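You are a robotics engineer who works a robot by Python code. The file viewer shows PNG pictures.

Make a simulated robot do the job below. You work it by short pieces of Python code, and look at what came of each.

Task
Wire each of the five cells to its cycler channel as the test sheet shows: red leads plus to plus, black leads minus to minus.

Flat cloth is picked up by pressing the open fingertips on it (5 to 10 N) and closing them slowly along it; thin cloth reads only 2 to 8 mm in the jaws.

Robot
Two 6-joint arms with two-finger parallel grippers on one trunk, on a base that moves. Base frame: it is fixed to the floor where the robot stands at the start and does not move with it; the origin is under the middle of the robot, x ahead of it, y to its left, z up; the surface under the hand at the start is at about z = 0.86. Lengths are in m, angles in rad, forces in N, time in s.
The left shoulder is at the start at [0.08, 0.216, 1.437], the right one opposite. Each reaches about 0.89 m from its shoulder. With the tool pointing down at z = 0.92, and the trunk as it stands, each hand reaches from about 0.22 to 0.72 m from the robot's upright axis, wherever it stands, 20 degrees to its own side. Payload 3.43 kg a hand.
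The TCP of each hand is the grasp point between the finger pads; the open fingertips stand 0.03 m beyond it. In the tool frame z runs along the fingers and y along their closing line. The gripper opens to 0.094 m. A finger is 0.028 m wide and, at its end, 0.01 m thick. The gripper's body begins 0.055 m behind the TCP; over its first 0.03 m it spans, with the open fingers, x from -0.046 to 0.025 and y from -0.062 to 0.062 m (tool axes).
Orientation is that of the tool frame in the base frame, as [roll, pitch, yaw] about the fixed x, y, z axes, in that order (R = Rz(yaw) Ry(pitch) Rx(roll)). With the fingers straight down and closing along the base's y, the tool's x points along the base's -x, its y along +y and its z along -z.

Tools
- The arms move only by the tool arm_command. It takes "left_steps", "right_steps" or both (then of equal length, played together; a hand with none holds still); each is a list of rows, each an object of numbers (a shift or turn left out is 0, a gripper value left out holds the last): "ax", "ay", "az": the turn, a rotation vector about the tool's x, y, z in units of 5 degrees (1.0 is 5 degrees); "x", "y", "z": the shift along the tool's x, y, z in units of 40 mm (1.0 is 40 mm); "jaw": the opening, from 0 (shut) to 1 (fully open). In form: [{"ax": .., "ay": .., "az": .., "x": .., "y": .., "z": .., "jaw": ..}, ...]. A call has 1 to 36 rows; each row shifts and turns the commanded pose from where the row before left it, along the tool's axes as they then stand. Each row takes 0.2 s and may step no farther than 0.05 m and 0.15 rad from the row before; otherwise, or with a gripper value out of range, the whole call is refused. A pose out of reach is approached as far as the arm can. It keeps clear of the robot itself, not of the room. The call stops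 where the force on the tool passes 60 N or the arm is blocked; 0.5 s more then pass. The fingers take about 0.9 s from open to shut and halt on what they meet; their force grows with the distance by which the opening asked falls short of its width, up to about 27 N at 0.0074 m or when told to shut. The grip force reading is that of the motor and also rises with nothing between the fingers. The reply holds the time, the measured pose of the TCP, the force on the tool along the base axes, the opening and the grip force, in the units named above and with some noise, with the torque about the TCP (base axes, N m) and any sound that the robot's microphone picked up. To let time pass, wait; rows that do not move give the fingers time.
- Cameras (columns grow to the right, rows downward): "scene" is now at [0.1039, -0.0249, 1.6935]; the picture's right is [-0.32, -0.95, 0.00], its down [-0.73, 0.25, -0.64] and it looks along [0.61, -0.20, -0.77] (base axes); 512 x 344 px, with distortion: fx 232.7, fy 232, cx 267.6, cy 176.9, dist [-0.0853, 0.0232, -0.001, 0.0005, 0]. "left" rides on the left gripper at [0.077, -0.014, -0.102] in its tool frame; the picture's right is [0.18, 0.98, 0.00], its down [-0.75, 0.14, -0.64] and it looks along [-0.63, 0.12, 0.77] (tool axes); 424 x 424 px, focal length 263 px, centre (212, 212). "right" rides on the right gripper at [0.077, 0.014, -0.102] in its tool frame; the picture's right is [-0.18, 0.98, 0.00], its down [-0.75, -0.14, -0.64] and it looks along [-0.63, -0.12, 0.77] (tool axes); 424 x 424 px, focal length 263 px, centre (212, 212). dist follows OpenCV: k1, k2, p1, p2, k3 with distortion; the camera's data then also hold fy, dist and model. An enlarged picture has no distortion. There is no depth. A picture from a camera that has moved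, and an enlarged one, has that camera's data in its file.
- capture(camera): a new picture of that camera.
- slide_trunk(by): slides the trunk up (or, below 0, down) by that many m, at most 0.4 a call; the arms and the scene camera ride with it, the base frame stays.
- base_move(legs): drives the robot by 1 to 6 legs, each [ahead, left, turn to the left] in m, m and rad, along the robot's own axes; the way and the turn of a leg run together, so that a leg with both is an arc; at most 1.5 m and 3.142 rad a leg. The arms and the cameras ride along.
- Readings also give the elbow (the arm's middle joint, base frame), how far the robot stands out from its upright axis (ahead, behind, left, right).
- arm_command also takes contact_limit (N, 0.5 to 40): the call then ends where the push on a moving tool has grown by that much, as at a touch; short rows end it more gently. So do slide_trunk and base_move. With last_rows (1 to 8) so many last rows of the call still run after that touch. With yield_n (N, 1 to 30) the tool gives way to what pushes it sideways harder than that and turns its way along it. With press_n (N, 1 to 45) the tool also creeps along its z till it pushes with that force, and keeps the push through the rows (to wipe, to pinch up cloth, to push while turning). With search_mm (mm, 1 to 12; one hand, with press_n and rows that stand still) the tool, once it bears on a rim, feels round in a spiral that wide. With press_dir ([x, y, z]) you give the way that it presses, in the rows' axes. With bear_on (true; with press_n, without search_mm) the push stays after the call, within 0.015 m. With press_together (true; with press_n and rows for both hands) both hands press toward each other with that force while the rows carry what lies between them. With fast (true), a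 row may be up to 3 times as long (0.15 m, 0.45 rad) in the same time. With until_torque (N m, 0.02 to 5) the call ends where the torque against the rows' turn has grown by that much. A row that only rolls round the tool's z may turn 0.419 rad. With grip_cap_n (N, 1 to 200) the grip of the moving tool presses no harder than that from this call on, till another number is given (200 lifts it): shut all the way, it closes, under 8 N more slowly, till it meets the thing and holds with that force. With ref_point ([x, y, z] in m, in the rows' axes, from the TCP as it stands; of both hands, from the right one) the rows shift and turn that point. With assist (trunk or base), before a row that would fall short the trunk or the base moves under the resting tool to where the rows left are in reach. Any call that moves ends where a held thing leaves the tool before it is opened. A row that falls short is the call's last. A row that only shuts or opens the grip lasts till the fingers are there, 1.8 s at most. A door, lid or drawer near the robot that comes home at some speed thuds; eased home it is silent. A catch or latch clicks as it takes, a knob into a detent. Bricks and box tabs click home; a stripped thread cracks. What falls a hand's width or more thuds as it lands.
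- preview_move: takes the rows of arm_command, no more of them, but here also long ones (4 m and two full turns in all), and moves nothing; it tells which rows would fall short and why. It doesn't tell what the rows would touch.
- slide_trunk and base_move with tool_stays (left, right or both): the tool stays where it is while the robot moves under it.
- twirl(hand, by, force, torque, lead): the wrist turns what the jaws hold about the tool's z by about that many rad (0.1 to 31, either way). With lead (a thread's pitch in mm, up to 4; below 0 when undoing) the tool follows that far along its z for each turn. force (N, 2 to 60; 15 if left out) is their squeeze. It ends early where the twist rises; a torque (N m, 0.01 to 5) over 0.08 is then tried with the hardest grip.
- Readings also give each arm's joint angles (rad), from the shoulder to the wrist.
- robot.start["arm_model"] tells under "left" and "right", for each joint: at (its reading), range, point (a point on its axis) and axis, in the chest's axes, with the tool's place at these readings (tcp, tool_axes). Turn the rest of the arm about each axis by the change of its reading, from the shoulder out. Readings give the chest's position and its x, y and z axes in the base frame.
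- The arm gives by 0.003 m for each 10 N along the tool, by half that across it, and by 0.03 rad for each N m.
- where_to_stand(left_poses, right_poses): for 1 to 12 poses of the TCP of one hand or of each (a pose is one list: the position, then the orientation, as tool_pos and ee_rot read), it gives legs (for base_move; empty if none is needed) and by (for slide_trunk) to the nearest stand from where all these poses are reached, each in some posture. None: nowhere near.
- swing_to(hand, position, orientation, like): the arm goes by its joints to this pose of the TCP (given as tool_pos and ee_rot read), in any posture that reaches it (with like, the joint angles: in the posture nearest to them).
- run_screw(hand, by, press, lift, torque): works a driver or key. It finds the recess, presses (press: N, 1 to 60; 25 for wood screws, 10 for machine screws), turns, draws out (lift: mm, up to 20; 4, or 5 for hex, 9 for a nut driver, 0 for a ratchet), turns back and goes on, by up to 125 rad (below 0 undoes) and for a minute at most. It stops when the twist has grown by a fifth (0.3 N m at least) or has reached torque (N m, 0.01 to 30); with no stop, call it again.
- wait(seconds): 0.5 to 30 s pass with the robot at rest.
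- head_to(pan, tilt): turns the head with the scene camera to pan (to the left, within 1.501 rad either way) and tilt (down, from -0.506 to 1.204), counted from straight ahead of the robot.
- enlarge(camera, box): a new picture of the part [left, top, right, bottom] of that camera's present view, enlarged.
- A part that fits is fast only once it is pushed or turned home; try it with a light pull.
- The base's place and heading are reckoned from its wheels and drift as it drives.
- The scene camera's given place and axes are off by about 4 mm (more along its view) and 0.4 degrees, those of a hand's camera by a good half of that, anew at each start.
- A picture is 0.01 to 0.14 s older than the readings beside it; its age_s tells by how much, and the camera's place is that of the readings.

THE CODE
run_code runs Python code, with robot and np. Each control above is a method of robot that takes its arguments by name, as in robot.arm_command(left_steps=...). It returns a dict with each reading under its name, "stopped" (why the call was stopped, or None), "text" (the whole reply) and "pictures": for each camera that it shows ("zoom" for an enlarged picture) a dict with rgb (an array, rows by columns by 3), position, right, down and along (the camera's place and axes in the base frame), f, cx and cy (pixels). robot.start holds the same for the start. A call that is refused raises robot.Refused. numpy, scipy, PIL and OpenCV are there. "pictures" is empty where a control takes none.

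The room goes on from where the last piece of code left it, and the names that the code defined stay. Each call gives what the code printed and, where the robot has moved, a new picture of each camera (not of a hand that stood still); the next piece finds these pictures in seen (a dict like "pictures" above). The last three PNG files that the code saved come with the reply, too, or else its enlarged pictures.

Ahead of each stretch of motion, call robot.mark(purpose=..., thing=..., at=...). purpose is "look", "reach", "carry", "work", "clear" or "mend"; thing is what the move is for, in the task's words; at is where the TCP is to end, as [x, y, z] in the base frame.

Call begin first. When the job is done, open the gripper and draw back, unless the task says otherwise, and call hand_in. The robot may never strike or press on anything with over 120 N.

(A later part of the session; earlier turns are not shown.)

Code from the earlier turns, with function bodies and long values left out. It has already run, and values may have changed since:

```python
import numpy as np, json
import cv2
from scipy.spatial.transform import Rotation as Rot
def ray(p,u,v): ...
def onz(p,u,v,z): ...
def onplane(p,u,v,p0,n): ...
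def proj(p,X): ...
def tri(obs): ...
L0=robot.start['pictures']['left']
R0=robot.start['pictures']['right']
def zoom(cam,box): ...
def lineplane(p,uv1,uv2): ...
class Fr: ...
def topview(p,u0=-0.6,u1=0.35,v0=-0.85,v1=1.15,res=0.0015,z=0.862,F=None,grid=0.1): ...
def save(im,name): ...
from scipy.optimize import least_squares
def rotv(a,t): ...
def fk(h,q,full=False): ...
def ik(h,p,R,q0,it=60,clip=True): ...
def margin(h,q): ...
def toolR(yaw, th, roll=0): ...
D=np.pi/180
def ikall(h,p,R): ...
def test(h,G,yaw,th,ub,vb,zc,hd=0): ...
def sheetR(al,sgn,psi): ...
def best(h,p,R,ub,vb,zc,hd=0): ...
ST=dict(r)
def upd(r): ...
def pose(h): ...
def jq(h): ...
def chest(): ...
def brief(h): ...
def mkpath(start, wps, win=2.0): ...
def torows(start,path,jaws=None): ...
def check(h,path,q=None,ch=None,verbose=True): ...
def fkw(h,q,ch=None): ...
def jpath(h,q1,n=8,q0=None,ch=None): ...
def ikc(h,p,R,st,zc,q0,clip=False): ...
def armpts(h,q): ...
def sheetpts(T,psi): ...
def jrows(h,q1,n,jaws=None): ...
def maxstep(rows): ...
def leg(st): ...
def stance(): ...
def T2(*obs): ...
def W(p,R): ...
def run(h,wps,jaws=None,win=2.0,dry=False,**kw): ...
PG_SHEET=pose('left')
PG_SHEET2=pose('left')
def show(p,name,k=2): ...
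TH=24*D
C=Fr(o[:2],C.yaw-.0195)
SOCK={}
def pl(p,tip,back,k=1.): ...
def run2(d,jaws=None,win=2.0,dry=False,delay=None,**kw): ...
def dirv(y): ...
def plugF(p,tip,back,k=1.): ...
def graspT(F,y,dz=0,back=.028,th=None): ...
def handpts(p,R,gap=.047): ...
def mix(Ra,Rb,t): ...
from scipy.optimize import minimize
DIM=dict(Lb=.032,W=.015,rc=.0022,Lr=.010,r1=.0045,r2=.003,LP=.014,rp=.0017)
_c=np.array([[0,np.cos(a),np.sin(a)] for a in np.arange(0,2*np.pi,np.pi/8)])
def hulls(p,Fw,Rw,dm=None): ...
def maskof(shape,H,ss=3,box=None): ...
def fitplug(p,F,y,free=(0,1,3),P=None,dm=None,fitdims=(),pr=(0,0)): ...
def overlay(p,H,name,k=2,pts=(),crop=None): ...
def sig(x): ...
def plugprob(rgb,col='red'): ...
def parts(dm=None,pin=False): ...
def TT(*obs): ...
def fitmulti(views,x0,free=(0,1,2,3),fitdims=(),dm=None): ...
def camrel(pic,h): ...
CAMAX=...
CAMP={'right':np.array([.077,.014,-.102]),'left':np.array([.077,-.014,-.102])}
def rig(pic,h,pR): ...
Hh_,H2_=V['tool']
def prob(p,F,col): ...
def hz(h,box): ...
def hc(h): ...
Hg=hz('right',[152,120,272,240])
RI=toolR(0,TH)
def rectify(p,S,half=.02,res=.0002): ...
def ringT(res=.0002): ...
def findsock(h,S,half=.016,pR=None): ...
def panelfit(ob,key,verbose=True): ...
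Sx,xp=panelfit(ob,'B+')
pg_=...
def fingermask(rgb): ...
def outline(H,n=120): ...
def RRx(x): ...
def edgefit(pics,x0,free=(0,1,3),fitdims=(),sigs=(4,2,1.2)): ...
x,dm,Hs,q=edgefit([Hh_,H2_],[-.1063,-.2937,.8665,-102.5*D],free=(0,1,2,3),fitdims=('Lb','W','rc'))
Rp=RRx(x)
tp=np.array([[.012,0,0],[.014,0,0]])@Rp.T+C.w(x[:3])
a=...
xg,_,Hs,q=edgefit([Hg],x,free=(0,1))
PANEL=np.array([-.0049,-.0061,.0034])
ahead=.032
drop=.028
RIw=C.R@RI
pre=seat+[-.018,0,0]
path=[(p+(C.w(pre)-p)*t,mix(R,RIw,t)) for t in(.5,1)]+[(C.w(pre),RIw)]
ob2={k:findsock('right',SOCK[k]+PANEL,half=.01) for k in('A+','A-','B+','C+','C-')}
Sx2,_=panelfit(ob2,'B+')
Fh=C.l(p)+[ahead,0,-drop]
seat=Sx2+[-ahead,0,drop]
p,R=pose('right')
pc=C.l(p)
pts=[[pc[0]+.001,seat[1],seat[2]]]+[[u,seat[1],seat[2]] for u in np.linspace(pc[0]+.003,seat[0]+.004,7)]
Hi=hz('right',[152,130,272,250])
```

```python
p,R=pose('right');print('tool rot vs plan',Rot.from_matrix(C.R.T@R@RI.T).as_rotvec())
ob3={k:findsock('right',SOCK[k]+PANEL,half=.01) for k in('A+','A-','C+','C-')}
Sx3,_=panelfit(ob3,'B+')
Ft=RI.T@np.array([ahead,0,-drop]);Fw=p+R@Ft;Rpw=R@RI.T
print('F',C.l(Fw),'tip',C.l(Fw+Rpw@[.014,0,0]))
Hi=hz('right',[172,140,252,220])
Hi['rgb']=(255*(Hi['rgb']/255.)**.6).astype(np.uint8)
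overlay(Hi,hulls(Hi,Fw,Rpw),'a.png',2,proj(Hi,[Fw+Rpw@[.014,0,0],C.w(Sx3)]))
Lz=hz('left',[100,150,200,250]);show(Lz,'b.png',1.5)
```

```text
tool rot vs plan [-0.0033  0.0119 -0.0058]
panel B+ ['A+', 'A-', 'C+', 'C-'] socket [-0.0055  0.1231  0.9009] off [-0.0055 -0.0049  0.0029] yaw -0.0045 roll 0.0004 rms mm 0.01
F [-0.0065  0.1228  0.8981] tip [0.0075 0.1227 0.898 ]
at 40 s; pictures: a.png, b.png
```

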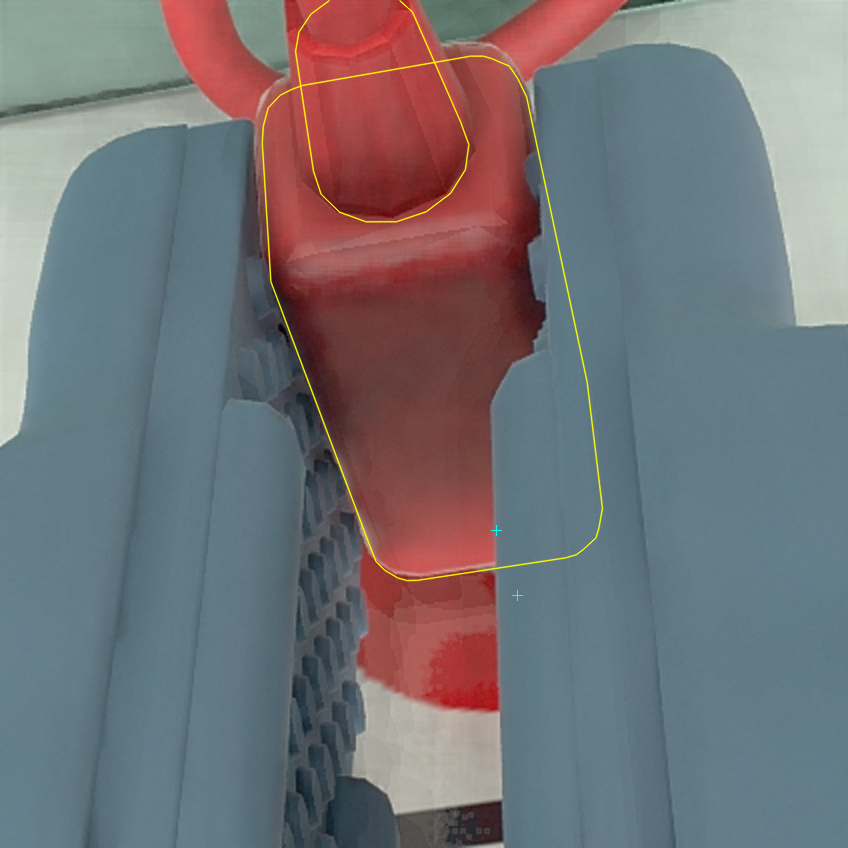

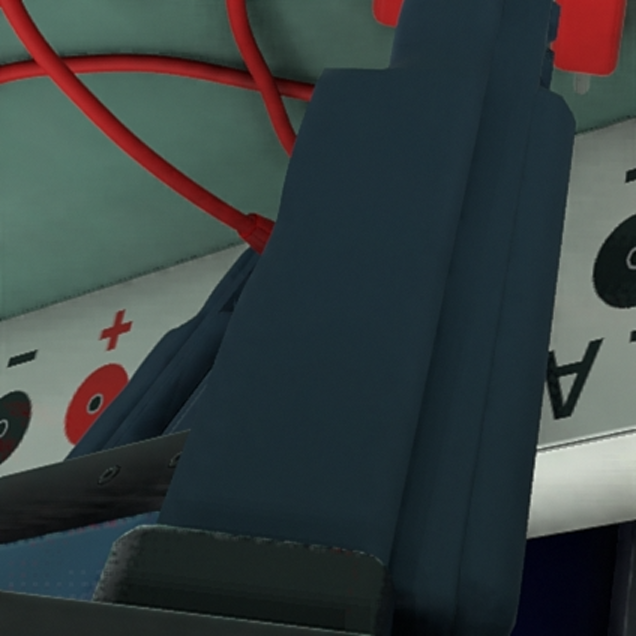

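```python
p,R=pose('right')
pd=[float(v) for v in R.T@C.R@[1,0,0]]
rows=torows((p,R),[(p+[0,0,-.0025],R)])+[dict(x=0.)]*6
upd(robot.arm_command(right_steps=rows,press_n=18,press_dir=pd));brief('right')
p,R=pose('right');print('tool rot vs plan',Rot.from_matrix(C.R.T@R@RI.T).as_rotvec())
ob3={k:findsock('right',SOCK[k]+PANEL,half=.01) for k in('A+','A-','C+','C-')}
Sx3,_=panelfit(ob3,'B+')
Fw=p+R@Ft;Rpw=R@RI.T
print('F',C.l(Fw),'tip',C.l(Fw+Rpw@[.014,0,0]))
Hi=hz('right',[172,140,252,220])
Hi['rgb']=(255*(Hi['rgb']/255.)**.6).astype(np.uint8)
overlay(Hi,hulls(Hi,Fw,Rpw),'a.png',1.5,proj(Hi,[Fw+Rpw@[.014,0,0],C.w(Sx3)]))
```

```text
right t 41.2 stopped None | C [-0.031   0.123   0.9277] F [-16.4574  -0.0504   3.    ] T [-0.0019  0.2334 -0.01  ] gap 0.0129 grip 26.6 q [-0.389  0.613  0.721 -0.194 -0.972  0.49 ] chest z 1.498
   > right joints allow a turn about the tool's z of: [2.443, -3.491]
   > heard: snap
tool rot vs plan [-0.0033  0.0129 -0.0038]
panel B+ ['A+', 'A-', 'C+'] socket [-0.0048  0.1232  0.9021] off [-0.0048 -0.0048  0.0041] yaw -0.0033 roll 0.0020 rms mm 0.01
F [0.0006 0.1228 0.8993] tip [0.0146 0.1228 0.8991]
at 41 s; pictures: scene, right, left, a.png
```

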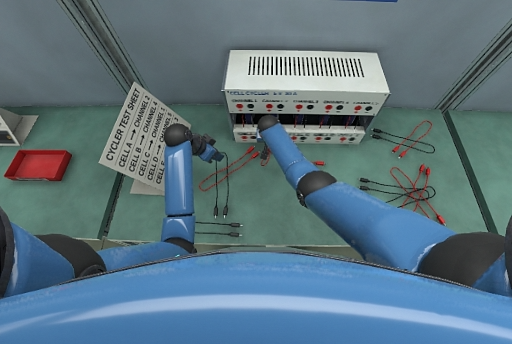

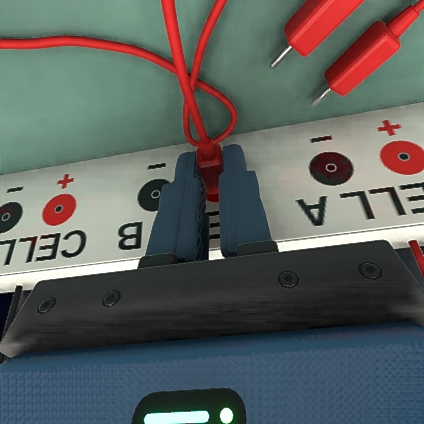

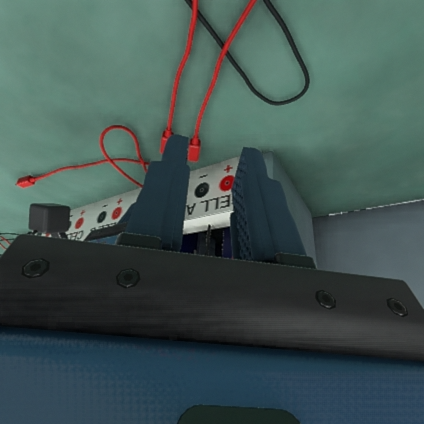

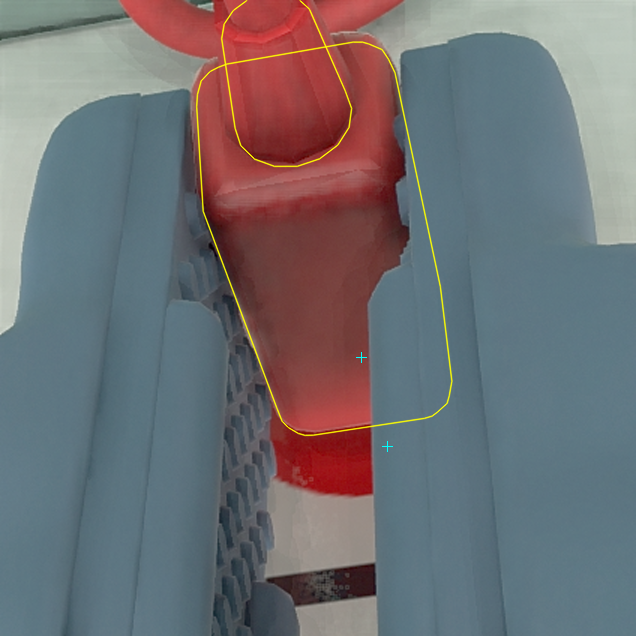

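```python
p,R=pose('right')
rows=torows((p,R),[(p+C.R@[-.005,0,0],R),(p+C.R@[-.009,0,0],R)])
upd(robot.arm_command(right_steps=rows));brief('right')
p,R=pose('right');print('tool rot vs plan',Rot.from_matrix(C.R.T@R@RI.T).as_rotvec())
```

```text
right t 41.8 stopped None | C [-0.0312  0.1231  0.9276] F [-3.4338 -2.3535 -1.4   ] T [-0.0385  0.0438 -0.05  ] gap 0.0129 grip 27.3 q [-0.394  0.592  0.764 -0.199 -0.99   0.496] chest z 1.4989
   > right joints allow a turn about the tool's z of: [2.443, -3.491]
tool rot vs plan [-0.0042  0.0099 -0.0052]
at 42 s; pictures: scene, left
```

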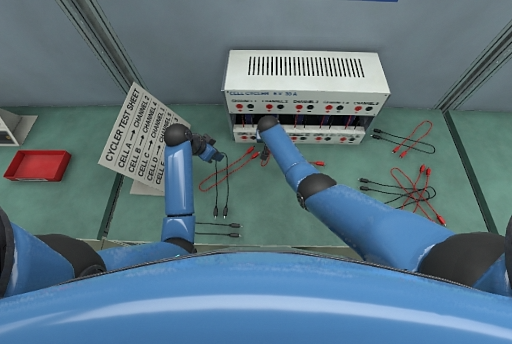

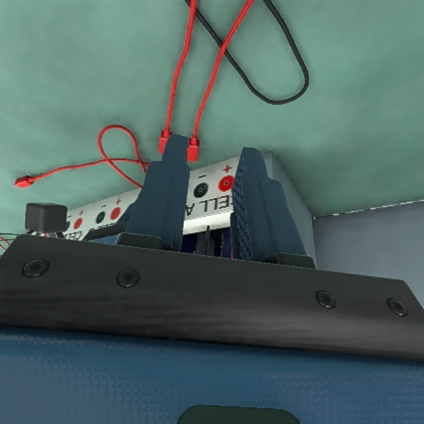

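```python
def reframe(du,dv,dyaw=0):
    global C
    o=C.w((du,dv,0));C=Fr(o[:2],C.yaw+dyaw)
reframe(-.005,-.0052)
SHEET_HOME=(C.l(PG_SHEET[0]),C.R.T@PG_SHEET[1]);SHEET_PARK=(C.l(PG_SHEET2[0]),C.R.T@PG_SHEET2[1])
for k in SOCK: SOCK[k][2]=.902 if k[0] in 'ABCDE' else 1.098
DIM.update(Lb=.032,W=.014,rc=.0026,Lr=.0095,r1=.004,r2=.003)
ZP=.8655;ZG=.8942;BACK=.031;JO=.29
def graspT(F,y,dz=0):
    p=np.array(F,float)-dirv(y)*BACK;p[2]=ZG+dz;return p,toolR(y,TH)
def lp(h): p,R=pose(h);return C.l(p),C.R.T@R
def fithover(h,F,y,col,name='a.png'):
    c=hc(h);F=np.array([F[0],F[1],ZP]);uv=proj(c,C.w(F-dirv(y)*.018))[0]
    x0=int(np.clip(uv[0]-75,0,274));y0=int(np.clip(uv[1]-75,0,274));z=hz(h,[x0,y0,x0+150,y0+150])
    P=prob(z,F,col);best=None
    x,_,q,_=fitplug(z,F,y,P=P)
    for da in(0,.002):
        x1=x.copy();x1[:3]+=dirv(x[3])*da
        r=edgefit([z],x1,free=(0,1,3),sigs=(3,1.8,1.2))
        if best is None or r[3]>best[3]:best=r
    x=best[0];tp=proj(z,C.w([x[:3]+dirv(x[3])*.0125]))
    overlay(z,best[2][0],name,1,tp)
    print('plug',x[:3],'yaw %.1f'%(x[3]/D),'moved',(x[:3]-F)[:2],'%.1f'%((x[3]-y)/D),'fill %.2f edge %.2f'%(q,best[3]))
    return x[:3],x[3]
def leave(h,extra=0.):
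    # take the push off and open, in one call
    p,R=pose(h);f=(np.array(ST[h+'_force'])@C.R)[0];b=min(.013,max(0,-f/1500))+.001+extra
    rows=torows((p,R),[(p+C.R@[-b,0,0],R)])+[dict(jaw=JO)]
    upd(robot.arm_command(**{h+'_steps':rows}));brief(h)
def outwp(h,d=.045):
    p,R=lp(h);return (*W(p-d*R[:,2],R),.02)
F,y=np.array([-.1827,-.2585,ZP]),76*D
ph,Rh=graspT(F,y,.04)
robot.mark(purpose='clear',thing='red plug in cell B plus',at=[float(v) for v in outwp('right')[0]])
leave('right',.001)
robot.mark(purpose='reach',thing='black lead for cell B minus',at=[float(v) for v in C.w(graspT(F,y)[0])])
_=run('right',[outwp('right'),(*W((-.11,.03,.995),toolR(15*D,TH)),.04),(*W(ph+[0,.03,.03],toolR(y-5*D,TH)),.04),(*W(ph,Rh),.02)])
F,y=fithover('right',F,y,'black')
Zs=zoom('scene',[225,120,345,200]);show(Zs,'b.png',1.5)
```

```text
right t 43.1 stopped None | C [-0.0308  0.1282  0.927 ] F [0.4023 0.5815 0.4   ] T [-0.0251  0.0259  0.03  ] gap 0.0279 grip 0.2 q [-0.4    0.567  0.806 -0.204 -1.     0.499] chest z 1.4989
   > right joints allow a turn about the tool's z of: [2.443, -3.491]
right rows 17 max err 0.0000 min margins [1.22 1.26 0.81 2.44 0.28 1.05] max dq 0.24 end q [ 0.65  0.38  1.14  0.39 -1.68 -1.95]
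right t 46.8 stopped None | C [-0.1891 -0.2894  0.9351] F [-0.2593 -0.2505 -0.5   ] T [ 0.0251 -0.0259 -0.03  ] gap 0.0279 grip 0.0 q [ 0.649  0.375  1.145  0.389 -1.679 -1.948] chest z 1.4989
   > right joints allow a turn about the tool's z of: [4.887, -1.047]
   miss [-0.0011  0.0008 -0.0009] [-0.001   0.0008 -0.0011]
plug [-0.181  -0.2547  0.8655] yaw 76.5 moved [0.0017 0.0038] 0.5 fill 0.78 edge 0.66
at 47 s; pictures: scene, right, a.png, b.png
```

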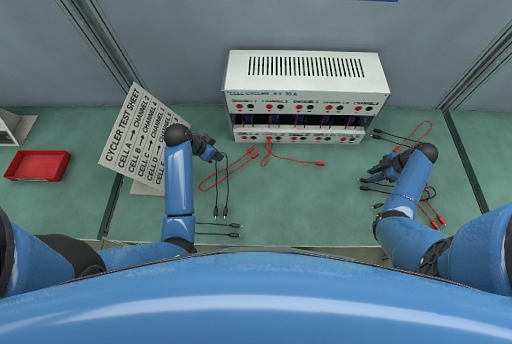

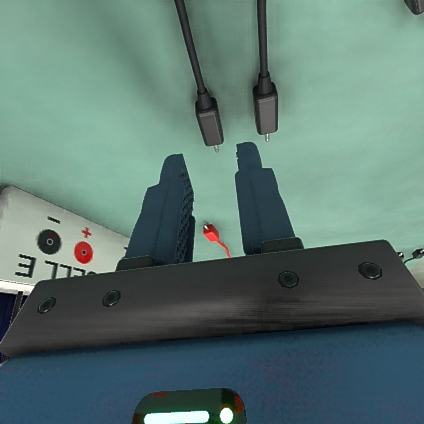

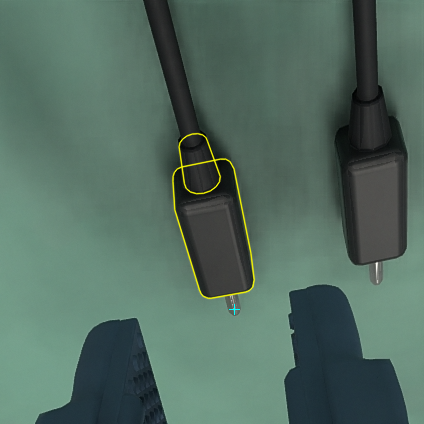

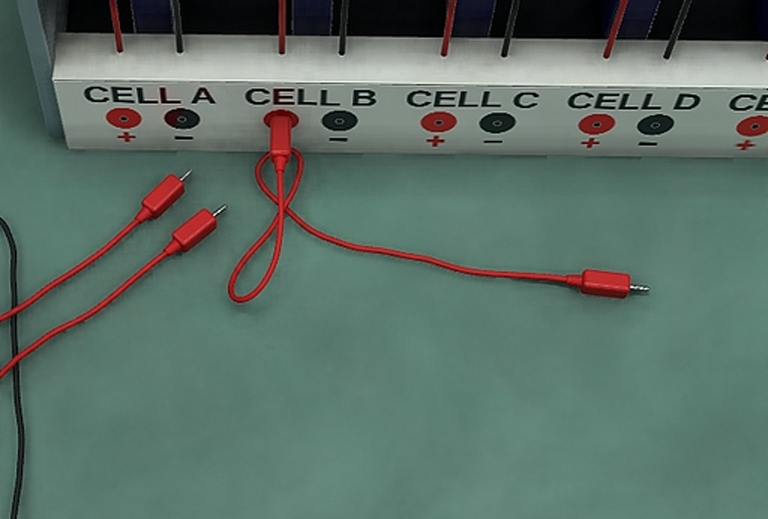

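```python
MISS={'left':np.zeros(3),'right':np.zeros(3)}
def start(h,k=.6):
    p,R=pose(h);return p+k*MISS[h],R
def go(h,wps,win=2.,jaws=None,tail=(),**kw):
    s=start(h);path,tw=mkpath(s,wps,win);qs,es=check(h,path,verbose=False)
    mg=np.array([margin(h,q) for q in qs]).min(0)
    assert es.max()<.002,(es,mg)
    J={}
    for t,j in (jaws or {}).items(): J[int(min(len(path)-1,max(0,round(np.interp(t,np.arange(len(tw)),tw))-1)))]=j
    rows=torows(s,path,J);ms=maxstep(rows);assert ms[0]<=.05 and ms[1]<=.15,ms
    rows+=list(tail)
    for i in range(0,len(rows),36):
        upd(robot.arm_command(**{h+'_steps':rows[i:i+36]},**kw))
        if ST['stopped']:break
    MISS[h]=np.zeros(3) if ST['stopped'] else np.clip(path[-1][0]-pose(h)[0],-.002,.002)
    short(h,'rows %d margin %.2f miss %s'%(len(rows),mg.min(),((path[-1][0]-pose(h)[0])@C.R*1000).round(1)))
def short(h,s=''):
    print(h,'t',ST['time_s'],C.l(pose(h)[0]),'F',(np.array(ST[h+'_force'])@C.R).round(1),'gap',ST[h+'_finger_gap'],'grip',ST[h+'_gripper_force'],s)
    for l in ST['text'].split('\n'):
        if not any(l.startswith(k) for k in('time_s','left_','right_','trunk travel','robot x','stands out','chest ','head pan','left joints','right joints')): print('   >',l)
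GR={}
def pick(h,F,y):
    pg,Rg=graspT(F,y)
    go(h,[(*W(pg+[0,0,.02],Rg),.016),(*W(pg,Rg),.012)],win=1.5,tail=[dict(jaw=0)])
    GR[h]=dict(z=lp(h)[0][2],R=lp(h)[1],y=y,img=hz(h,[172,140,252,220]))
    assert .0115<ST[h+'_finger_gap']<.0145,'odd grip'
def front(h):
    # where the plug's front top edge shows in the hand picture, against the model
    z=hz(h,[172,140,252,220]);p,R=pose(h);Fw=p+R@(RI.T@np.array([.032,0,-.028]))
    z['rgb']=(255*(z['rgb']/255.)**.6).astype(np.uint8)
    return overlay(z,hulls(z,Fw,R@RI.T)[:1],None,1)
def seatT(S): return np.array(S)+[-.027,0,.026]
def preT(key): return seatT(SOCK[key])+[-.036,0,0]
def measure(h,key):
    row=[k for k in SOCK if (k[0] in 'ABCDE')==(key[0] in 'ABCDE') and abs(SOCK[k][1]-SOCK[key][1])<.16 and k not in DONE]
    ob={k:findsock(h,SOCK[k],half=.013) for k in row}
    print({k:round(o['score'],2) for k,o in ob.items() if o})
    ob={k:o for k,o in ob.items() if o and o['score']>.7}
    S,x=panelfit(ob,key);return S,ob
DONE={'B+'}
pick('right',F,y)
p,R=lp('right');t=preT('B-')
robot.mark(purpose='carry',thing='black lead to cell B minus',at=[float(v) for v in C.w(seatT(SOCK['B-']))])
go('right',[(*W(p+[0,.015,.05],R),.02),(*W((-.18,-.08,.965),toolR(40*D,TH)),.035),(*W(t+[-.045,-.015,.012],RI),.035),(*W(t,RI),.015)])
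S,ob=measure('right','B-')
save(np.hstack([GR['right']['img']['rgb'],front('right')]),'a.png')
```

```text
right t 48.9 [-0.1876 -0.2849  0.8928] F [ 0.4 -0.6  1.4] gap 0.0129 grip 26.9 rows 6 margin 0.34 miss [-0.6  0.1  1.4]
right t 53.2 [-0.0642  0.0887  0.9261] F [-0.2 -0.7  0.3] gap 0.0129 grip 27.8 rows 19 margin 0.32 miss [ 1.2 -0.7  1.9]
{'A-': 0.84, 'B-': 0.41, 'C+': 0.86, 'C-': 0.85}
panel B- ['A-', 'C+', 'C-'] socket [-0.0007  0.0876  0.9006] off [-0.0007 -0.0004 -0.0014] yaw -0.0036 roll 0.0027 rms mm 0.01
at 53 s; pictures: scene, right, a.png
```

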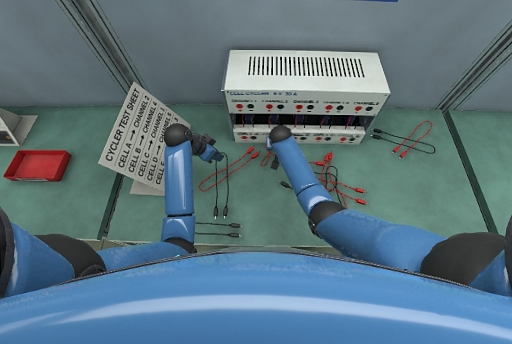

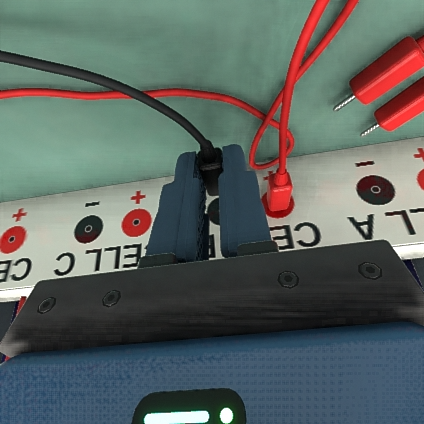

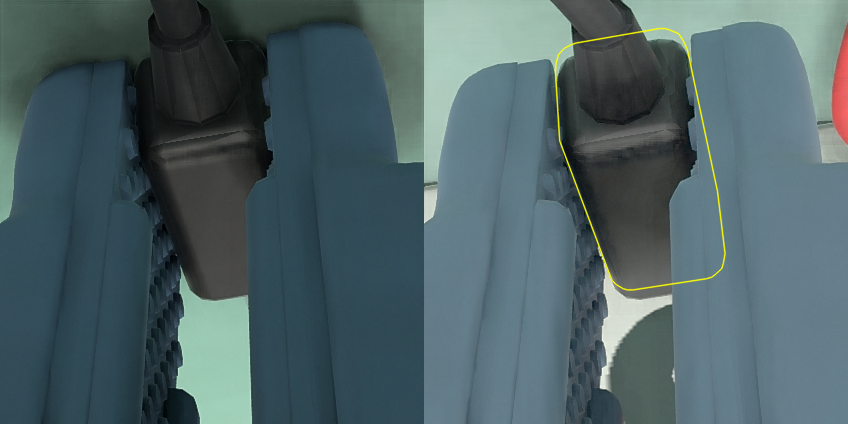

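```python
Zs=zoom('scene',[265,125,405,220]);show(Zs,'b.png',2)
```

```text
at 53 s; pictures: b.png
```

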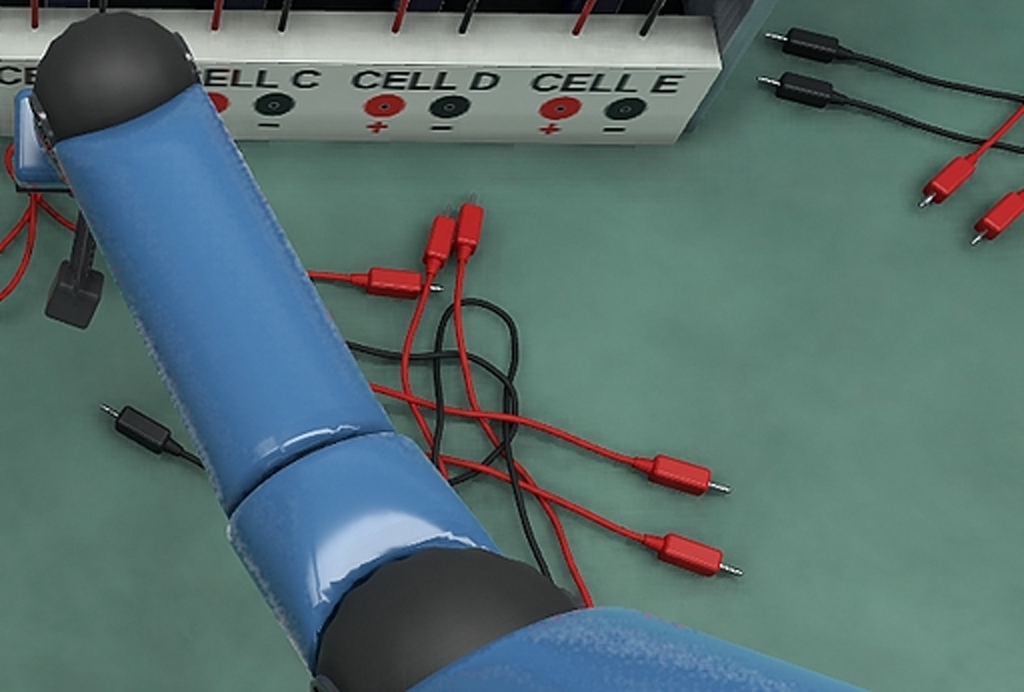

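```python
def insert(h,key,S,dz=None,du=0.):
    seat=seatT(S)+[du,0,(GR[h]['z']-.8941) if dz is None else dz]
    robot.mark(purpose='work',thing='push plug into %s %s'%(('cell ' if key[0] in 'ABCDE' else 'channel ')+key[0],'plus' if key[1]=='+' else 'minus'),at=[float(v) for v in C.w(seat)])
    s=start(h);pc=C.l(s[0]);Rw=C.R@RI
    us=np.r_[np.linspace(pc[0],seat[0]-.019,4)[1:],np.linspace(seat[0]-.019,seat[0]+.007,7)[1:]]
    path=[]
    for i,u in enumerate(us):
        t=min(1,(i+1)/2);q=pc+(seat-pc)*t;q[0]=u;path.append((C.w(q),mix(s[1],Rw,t)))
    upd(robot.arm_command(**{h+'_steps':torows(s,path)},contact_limit=13));MISS[h]=np.zeros(3)
    short(h,'vs seat mm %s T %s'%(((C.l(pose(h)[0])-seat)*1000).round(1),(np.array(ST[h+'_wrist_torque'])@C.R).round(2)))
    snap='snap' in ST['text']
    if not snap and C.l(pose(h)[0])[0]>seat[0]-.009:
        p,R=pose(h);upd(robot.arm_command(**{h+'_steps':[dict(x=0.)]*5},press_n=16,press_dir=[float(v) for v in R.T@C.R@[1,0,0]]))
        short(h,'pressed; vs seat mm %s'%(((C.l(pose(h)[0])-seat)*1000).round(1)));snap='snap' in ST['text']
    if snap: DONE.add(key)
    print('SNAP' if snap else 'no snap');return snap
insert('right','B-',S)
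save(front('right'),'a.png')
```

```text
right t 55.2 [-0.0416  0.088   0.9248] F [-5.3 -2.4  0.9] gap 0.0129 grip 26.7 vs seat mm [-13.9   0.4  -0.5] T [-0.05  0.1  -0.04]
   > stopped in row 7 (right hand): the force on the tool changed by as much as was asked; the commanded pose now lies on the row's line, as far along as the tool got
no snap
at 55 s; pictures: scene, right, a.png
```

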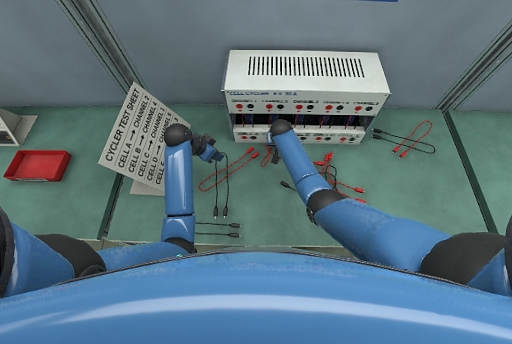

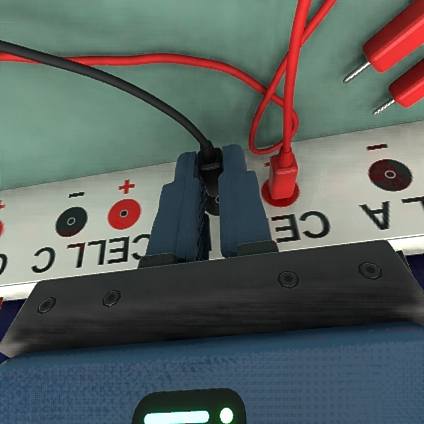

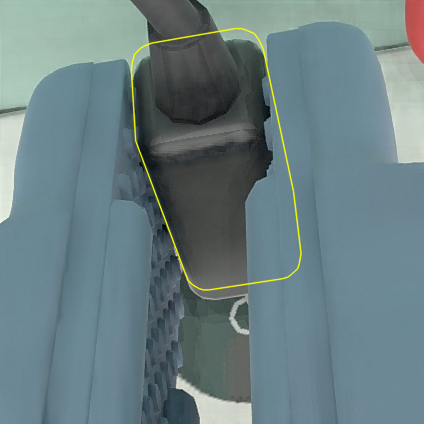

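```python
S2,ob=measure('right','B-')
p,R=pose('right');print('rot',Rot.from_matrix(C.R.T@R@RI.T).as_rotvec(),'S-TCP',S2-C.l(p))
z=hz('right',[187,170,237,220]);z['rgb']=(255*(z['rgb']/255.)**.6).astype(np.uint8)
Fw=p+R@(RI.T@np.array([.032,0,-.0267]));Rp=R@RI.T
overlay(z,hulls(z,Fw,Rp)[:1],'a.png',1.5,proj(z,[Fw+Rp@[.0125,0,0],C.w(S2)]))
print(proj(z,[Fw+Rp@[.0125,0,0],C.w(S2)])*1.5)
print('fk',C.l(fkw('right',jq('right'))[0]),C.l(p))
```

```text
{'A-': 0.84, 'B-': 0.45, 'C+': 0.86, 'C-': 0.85}
panel B- ['A-', 'C+', 'C-'] socket [0.0004 0.0876 0.9007] off [ 0.0004 -0.0004 -0.0013] yaw -0.0032 roll 0.0022 rms mm 0.01
rot [0.0033 0.0139 0.003 ] S-TCP [ 0.042  -0.0004 -0.0241]
[[428.1687 340.4566]
 [417.0444 374.2643]]
fk [-0.043   0.0876  0.9253] [-0.0416  0.088   0.9248]
at 55 s; pictures: a.png
```

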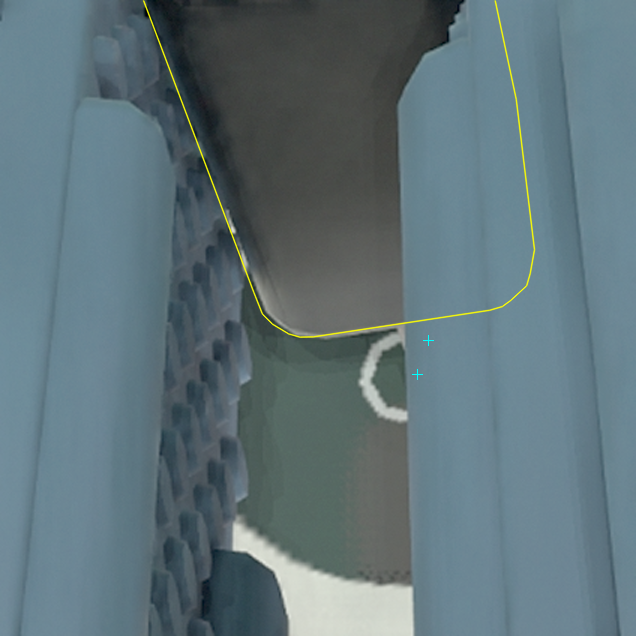

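```python
def feel(h,key,seat,mm=3):
    p,R=pose(h);upd(robot.arm_command(**{h+'_steps':[dict(x=0.)]*5},press_n=16,search_mm=mm,press_dir=[float(v) for v in R.T@C.R@[1,0,0]]))
    short(h,'felt; vs seat mm %s'%(((C.l(pose(h)[0])-seat)*1000).round(1)))
    if 'snap' in ST['text']: DONE.add(key);return True
    return False
p,R=pose('right')
upd(robot.arm_command(right_steps=torows((p,R),[(p+C.R@[-.004,-.0008,.0012],R)])));short('right')
feel('right','B-',seatT(S)+[0,0,-.0013])
save(front('right'),'a.png')
```

```text
right t 56.3 [-0.0463  0.0875  0.925 ] F [-0.1  0.6  0. ] gap 0.0129 grip 27.1 
right t 60.4 [-0.0282  0.0872  0.927 ] F [-4.7 -0.2  2.1] gap 0.0129 grip 26.8 felt; vs seat mm [-0.5 -0.4  1.7]
   > the right tool went since the first touch: [0.0097, -0.0017, 0.0018]
   > heard: snap
   > stopped in row 5 (right hand): it sank and bears again, or is held from two sides; the commanded pose is now the measured one
at 60 s; pictures: scene, right, a.png
```

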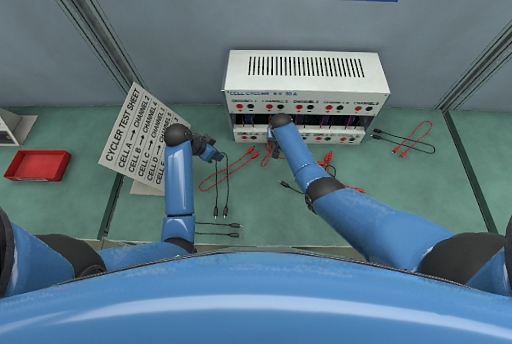

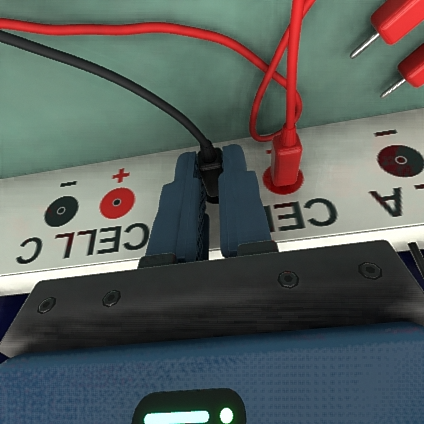

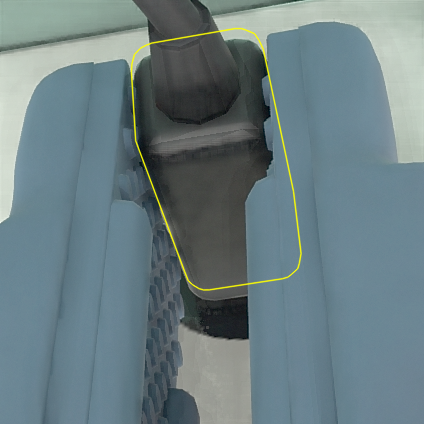

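```python
def seatT(S): return np.array(S)+[-.027,0,.0277]
def scenecal():
    # small shift of the scene camera that puts the free sockets where the hand cameras found them
    ob={k:findsock('scene',SOCK[k],half=.02) for k in SOCK if k not in DONE}
    return {k:o for k,o in ob.items() if o and o['score']>.55}
Zl=zoom('scene',[222,135,277,175])
for Fi,yi in[((-.033,.203),-42),((-.06,.18),-42)]:
    F0=np.array([*Fi,.867]);x,_,q,H=fitplug(Zl,F0,yi*D,P=prob(Zl,F0,'red'));print(x[:3],x[3]/D,q)
    if Fi[0]>-.04: F,y=x[:3],x[3]
upd(robot.arm_command(right_steps=[dict(jaw=JO)])) if False else None
robot.mark(purpose='clear',thing='black plug in cell B minus',at=[float(v) for v in outwp('right')[0]])
def leave(h):
    p,R=pose(h);f=(np.array(ST[h+'_force'])@C.R)[0];b=min(.012,max(0,(-f-3)/1500))
    rows=(torows((p,R),[(p+C.R@[-b-.002,0,0],R)]) if b>.002 else [])+[dict(jaw=JO)]
    upd(robot.arm_command(**{h+'_steps':rows}));MISS[h]=np.zeros(3);short(h)
leave('right')
ph,Rh=graspT(F,y,.04)
robot.mark(purpose='reach',thing='red lead for cell A plus',at=[float(v) for v in C.w(graspT(F,y)[0])])
P=run2({'right':[outwp('right'),(*W((-.12,0,1.02),RI),.04),(*W((-.2,-.3,1.05),toolR(-25*D,TH)),.045),(*W((-.25,-.48,1.05),toolR(-45*D,TH)),.04)],
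        'left':[(*W(ph+[-.03,.025,.03],Rh),.025),(*W(ph,Rh),.015)]},delay={'left':6})
for h in P: MISS[h]=np.clip(P[h][-1][0]-pose(h)[0],-.002,.002)
F,y=fithover('left',F,y,'red')
Zs=zoom('scene',[250,125,410,245]);show(Zs,'b.png',2.2)
```

```text
[-0.0264  0.205   0.867 ] -40.08432687051337 0.9834607352777394
[-0.0546  0.181   0.867 ] -45.7822275475711 0.9857295754069779
right t 62.1 [-0.0254  0.0876  0.9272] F [-0.5 -0.3  0.1] gap 0.0279 grip 0.1 
right rows 20 max err 0.0000 min margins [0.99 1.19 0.63 2.73 0.44 2.63] max dq 0.19 end q [ 0.88  0.27  1.66  0.03 -1.51 -0.07]
left rows 11 max err 0.0000 min margins [1.72 1.27 0.79 2.57 0.42 2.24] max dq 0.09 end q [-0.15  0.42  1.06  0.24 -1.14 -0.63]
right t 66.6 stopped None | C [-0.2492 -0.4788  1.0507] F [ 0.6528  0.3222 -0.7   ] T [ 0.0277  0.0152 -0.03  ] gap 0.0279 grip 0.0 q [ 0.874  0.276  1.66   0.03  -1.52  -0.07 ] chest z 1.4996
   > left joints allow a turn about the tool's z of: [2.269, -3.491]
   > right joints allow a turn about the tool's z of: [2.967, -2.793]
left t 66.6 stopped None | C [-0.0495  0.2249  0.9345] F [-0.4648 -0.7962  0.2   ] T [-0.034  -0.0367  0.    ] gap 0.027 grip 0.1 q [-0.155  0.426  1.063  0.239 -1.138 -0.621] chest z 1.4996
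   > left joints allow a turn about the tool's z of: [2.269, -3.491]
   > right joints allow a turn about the tool's z of: [2.967, -2.793]
plug [-0.0322  0.2003  0.8655] yaw -40.1 moved [-0.0057 -0.0047] -0.0 fill 1.00 edge 0.49
at 67 s; pictures: scene, right, left, a.png, b.png
```

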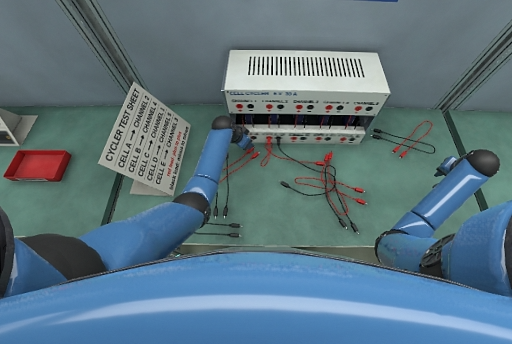

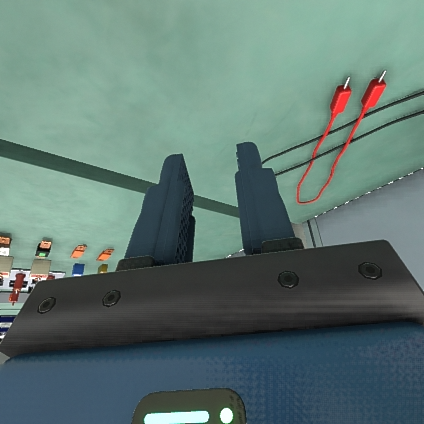

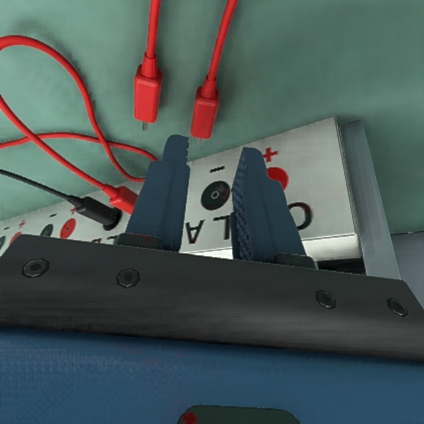

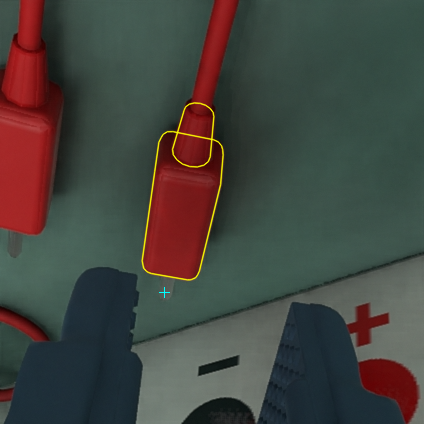

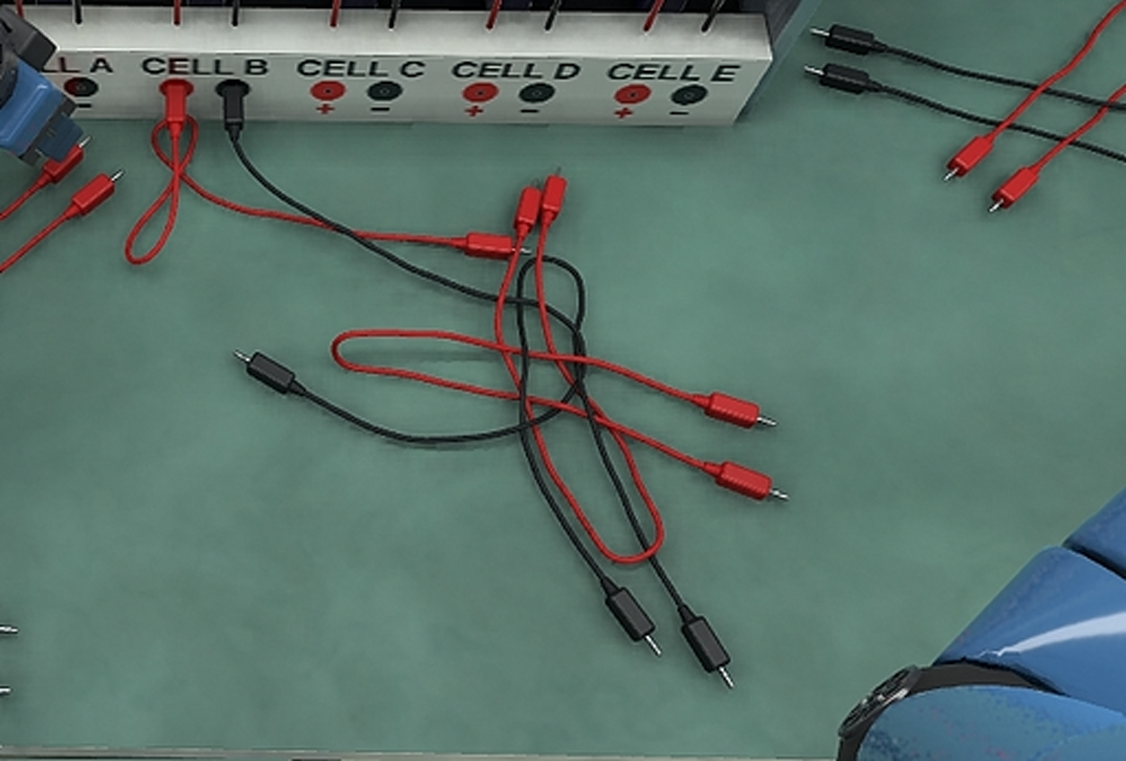

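```python
a=cv2.resize(R0['rgb'][110:330],None,fx=2.5,fy=2.5,interpolation=cv2.INTER_CUBIC);b=cv2.resize(L0['rgb'][110:330,::-1],None,fx=2.5,fy=2.5,interpolation=cv2.INTER_CUBIC)
im=np.vstack([a,b]);save((255*(im/255.)**.7).astype(np.uint8),'a.png')
```

```text
at 67 s; pictures: a.png
```

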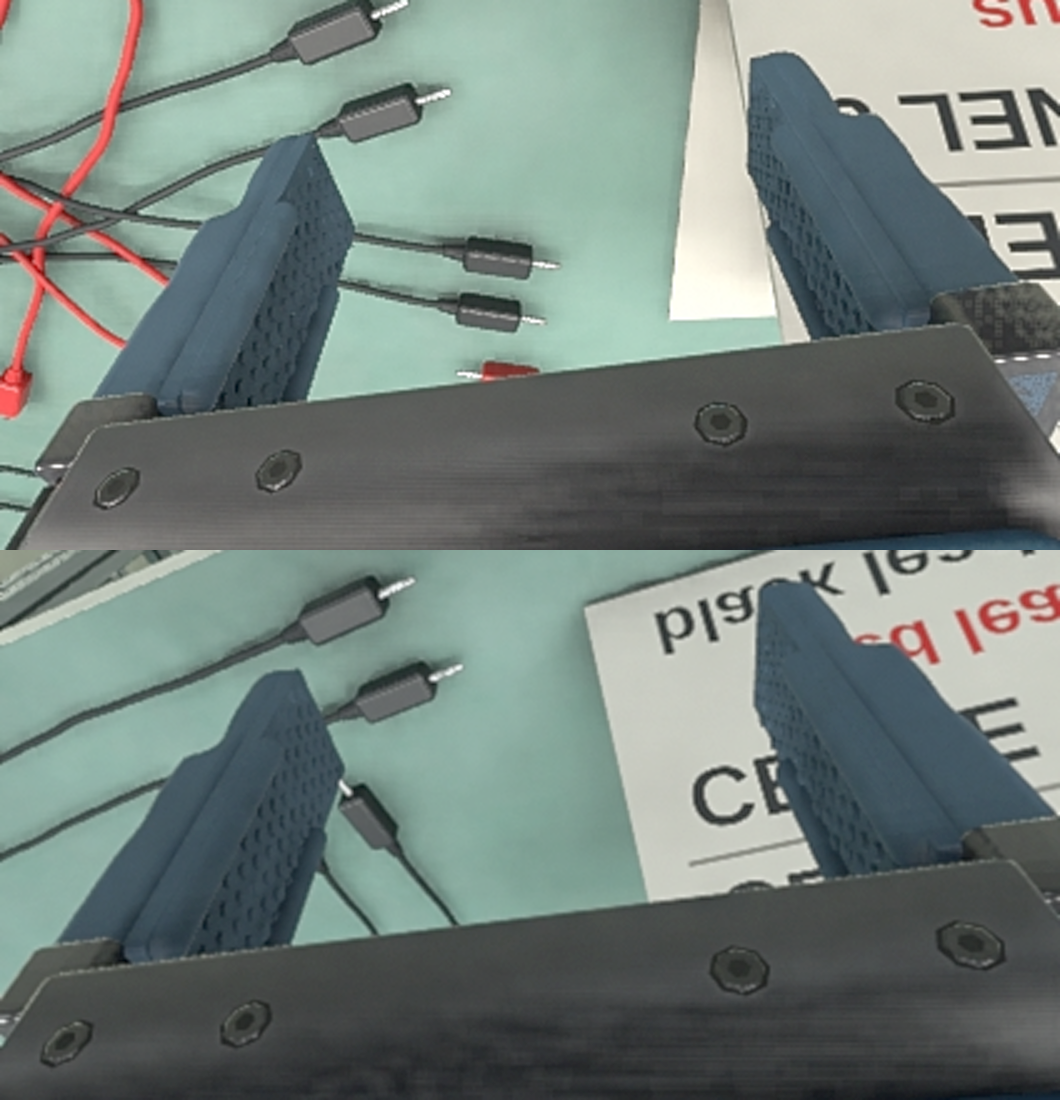

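```python
fr=np.array([(116,487),(278,470),(720,423),(925,401),(313,134),(750,58),(354,235),(749,175)])/2.5+[0,110]
fl=(np.array([(66,1043),(245,1023),(739,969),(970,944),(299,671),(760,587),(343,769),(755,708)])-[0,550])/2.5+[0,110]
def pr(X,t,w):
    c=(X-CAMP['right']-t)@(CAMAX['right']@Rot.from_rotvec(w).as_matrix().T).T;return c[:,:2]/c[:,2:]*263+212
def feats(v):
    a,b,sx,sz,r=v
    return np.array([[sx,-a,sz],[sx,-b,sz],[sx,b,sz],[sx,a,sz],[.014-r,-.047,.03-r],[.014-r,.047,.03-r],[-.014+r,-.047,.03-r],[-.014+r,.047,.03-r]])
def res(v):
    X=feats(v[12:]);return np.r_[(pr(X,v[0:3],v[3:6])-fr).ravel()/.5,(pr(X,v[6:9],v[9:12])-fl).ravel()/.5,v[0:3]/.003,v[3:6]/.004,v[6:9]/.003,v[9:12]/.004,(v[16]-.001)/.0005]
s=least_squares(res,np.r_[np.zeros(12),.04,.022,.02,-.06,.001],x_scale=.001);v=s.x
print('right',v[0:3],v[3:6],'left(mirrored)',v[6:9],v[9:12],v[12:],'rms px',np.sqrt((s.fun[:32]**2).mean())*.5)
print('along view',v[0:3]@CAMAX['right'].T,v[6:9]@CAMAX['right'].T)
```

```text
right [-0.0015 -0.0005  0.0044] [ 0.0019  0.004  -0.0004] left(mirrored) [-0.0069 -0.0012  0.0085] [-0.0001 -0.0018 -0.0004] [ 0.0385  0.0211  0.0241 -0.0619  0.0004] rms px 0.45983559675410235
along view [-0.0002 -0.0017  0.0044] [ 0.0001 -0.0001  0.011 ]
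at 67 s; pictures: none, as the robot has not moved
```

```python
def res2(u): 
    X=feats(v[12:]);return u
dt=v[6:9]-v[0:3];dw=v[9:12]-v[3:6]
M=np.diag([1,-1,1.])
CAMP['left']=M@(CAMP['right']+dt)
ax=CAMAX['right']@Rot.from_rotvec(dw).as_matrix().T
CAMAX['left']=np.diag([-1,1,1.])@ax@M
print(CAMP['left'],CAMAX['left'])
F,y=fithover('left',F,y,'red')
ob={k:findsock('left',SOCK[k],half=.013) for k in('A-','C+','C-','D+')}
print({k:(o['X']-SOCK[k],round(o['score'],2)) for k,o in ob.items() if o})
print('clear of panel', (handpts(*graspT(F,y),gap=.028)[:,0].max()))
```

```text
[ 0.0716 -0.0133 -0.098 ] [[ 0.1844  0.9828  0.003 ]
 [-0.7494  0.1426 -0.6466]
 [-0.636   0.1169  0.7628]]
plug [-0.0269  0.1963  0.8655] yaw -40.6 moved [ 0.0053 -0.004 ] -0.5 fill 1.00 edge 0.51
{'A-': (array([ 0.    , -0.0005, -0.0004]), 0.85), 'C+': (array([ 0.    , -0.0011,  0.0005]), 0.91), 'C-': (array([ 0.    , -0.0013,  0.0008]), 0.86), 'D+': (array([ 0.    ,  0.0025, -0.0037]), 0.26)}
clear of panel 0.003552788231694505
at 67 s; pictures: a.png
```

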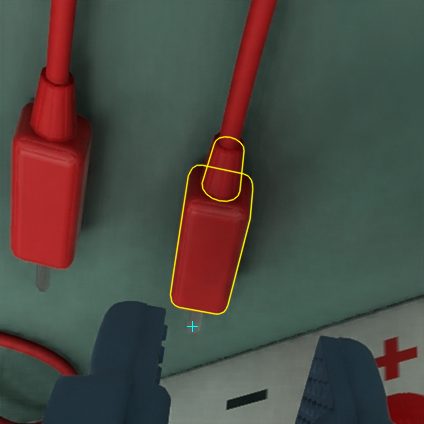

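```python
pick('left',F,y)
p,R=lp('left');t=preT('A+')
robot.mark(purpose='carry',thing='red lead to cell A plus',at=[float(v) for v in C.w(seatT(SOCK['A+']))])
go('left',[(*W(p+[-.012,.008,.025],R),.015),(*W(t+[-.006,0,.002],RI),.015,.11),(*W(t,RI),.01)],win=1.5)
S,ob=measure('left','A+')
save(np.hstack([GR['left']['img']['rgb'],front('left')]),'a.png')
```

```text
left t 68.7 [-0.0509  0.2144  0.8953] F [-0.3 -0.1 -0.4] gap 0.013 grip 26.5 rows 6 margin 0.82 miss [ 0.5  2.1 -1.1]
left t 71.3 [-0.0631  0.2365  0.9294] F [-0.5 -0.9  0. ] gap 0.0129 grip 27.3 rows 11 margin 0.85 miss [ 0.1 -0.5  0.3]
{'A+': 0.32, 'A-': 0.88}
panel A+ ['A-'] socket [-0.      0.2351  0.9008] off [-0.     -0.0009 -0.0012] yaw -0.0000 roll -0.0000 rms mm 0.00
at 71 s; pictures: scene, left, a.png
```

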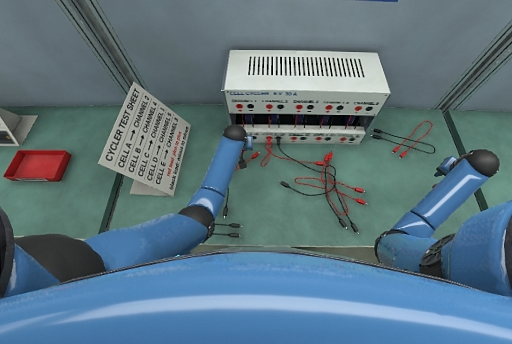

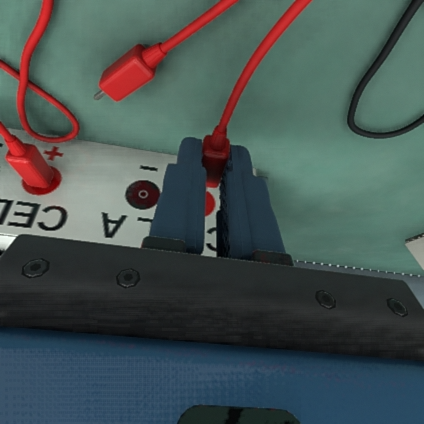

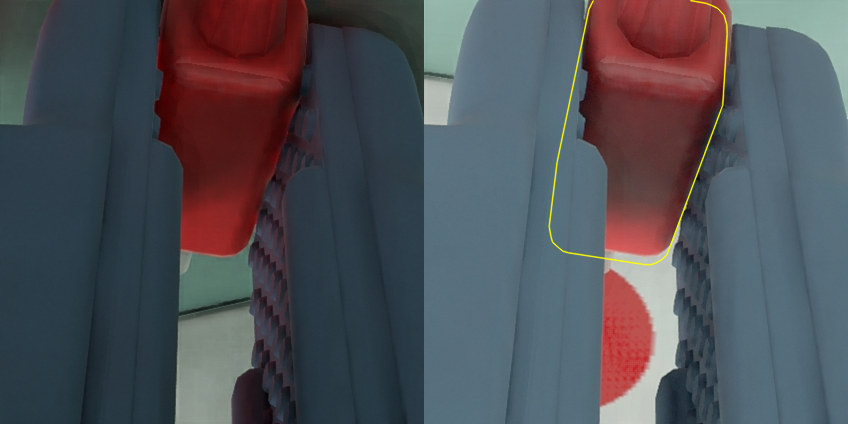

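```python
def insert(h,key,S,dz=None,dv=0.):
    seat=seatT(S)+[0,dv,(GR[h]['z']-.8941) if dz is None else dz]
    robot.mark(purpose='work',thing='push plug into %s %s'%(('cell ' if key[0] in 'ABCDE' else 'channel ')+key[0],'plus' if key[1]=='+' else 'minus'),at=[float(v) for v in C.w(seat)])
    s=start(h,.4);pc=C.l(s[0]);Rw=C.R@RI;path=[]
    for i,u in enumerate(np.linspace(pc[0],seat[0]-.018,4)[1:]):
        t=min(1,(i+1)/2);q=pc+(seat-pc)*t;q[0]=u;path.append((C.w(q),mix(s[1],Rw,t)))
    upd(robot.arm_command(**{h+'_steps':torows(s,path)}));MISS[h]=np.zeros(3)
    short(h,'vs seat mm %s'%(((C.l(pose(h)[0])-seat)*1000).round(1)))
    ok=feel(h,key,seat);print('SNAP' if ok else 'NO SNAP');return ok
insert('left','A+',S)
save(front('left'),'a.png')
```

```text
left t 72.3 [-0.0434  0.2349  0.9297] F [-1.1  0.5  0.1] gap 0.0129 grip 27.1 vs seat mm [-16.4  -0.2  -0. ]
left t 75.8 [-0.0301  0.2351  0.93  ] F [-5.2  0.7  1.3] gap 0.0129 grip 27.3 felt; vs seat mm [-3.1  0.   0.3]
   > the left tool went since the first touch: [0.0099, -0.0019, 0.0012]
   > stopped in row 5 (left hand): it sank and bears again, or is held from two sides; the commanded pose is now the measured one
NO SNAP
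at 76 s; pictures: scene, left, a.png
```

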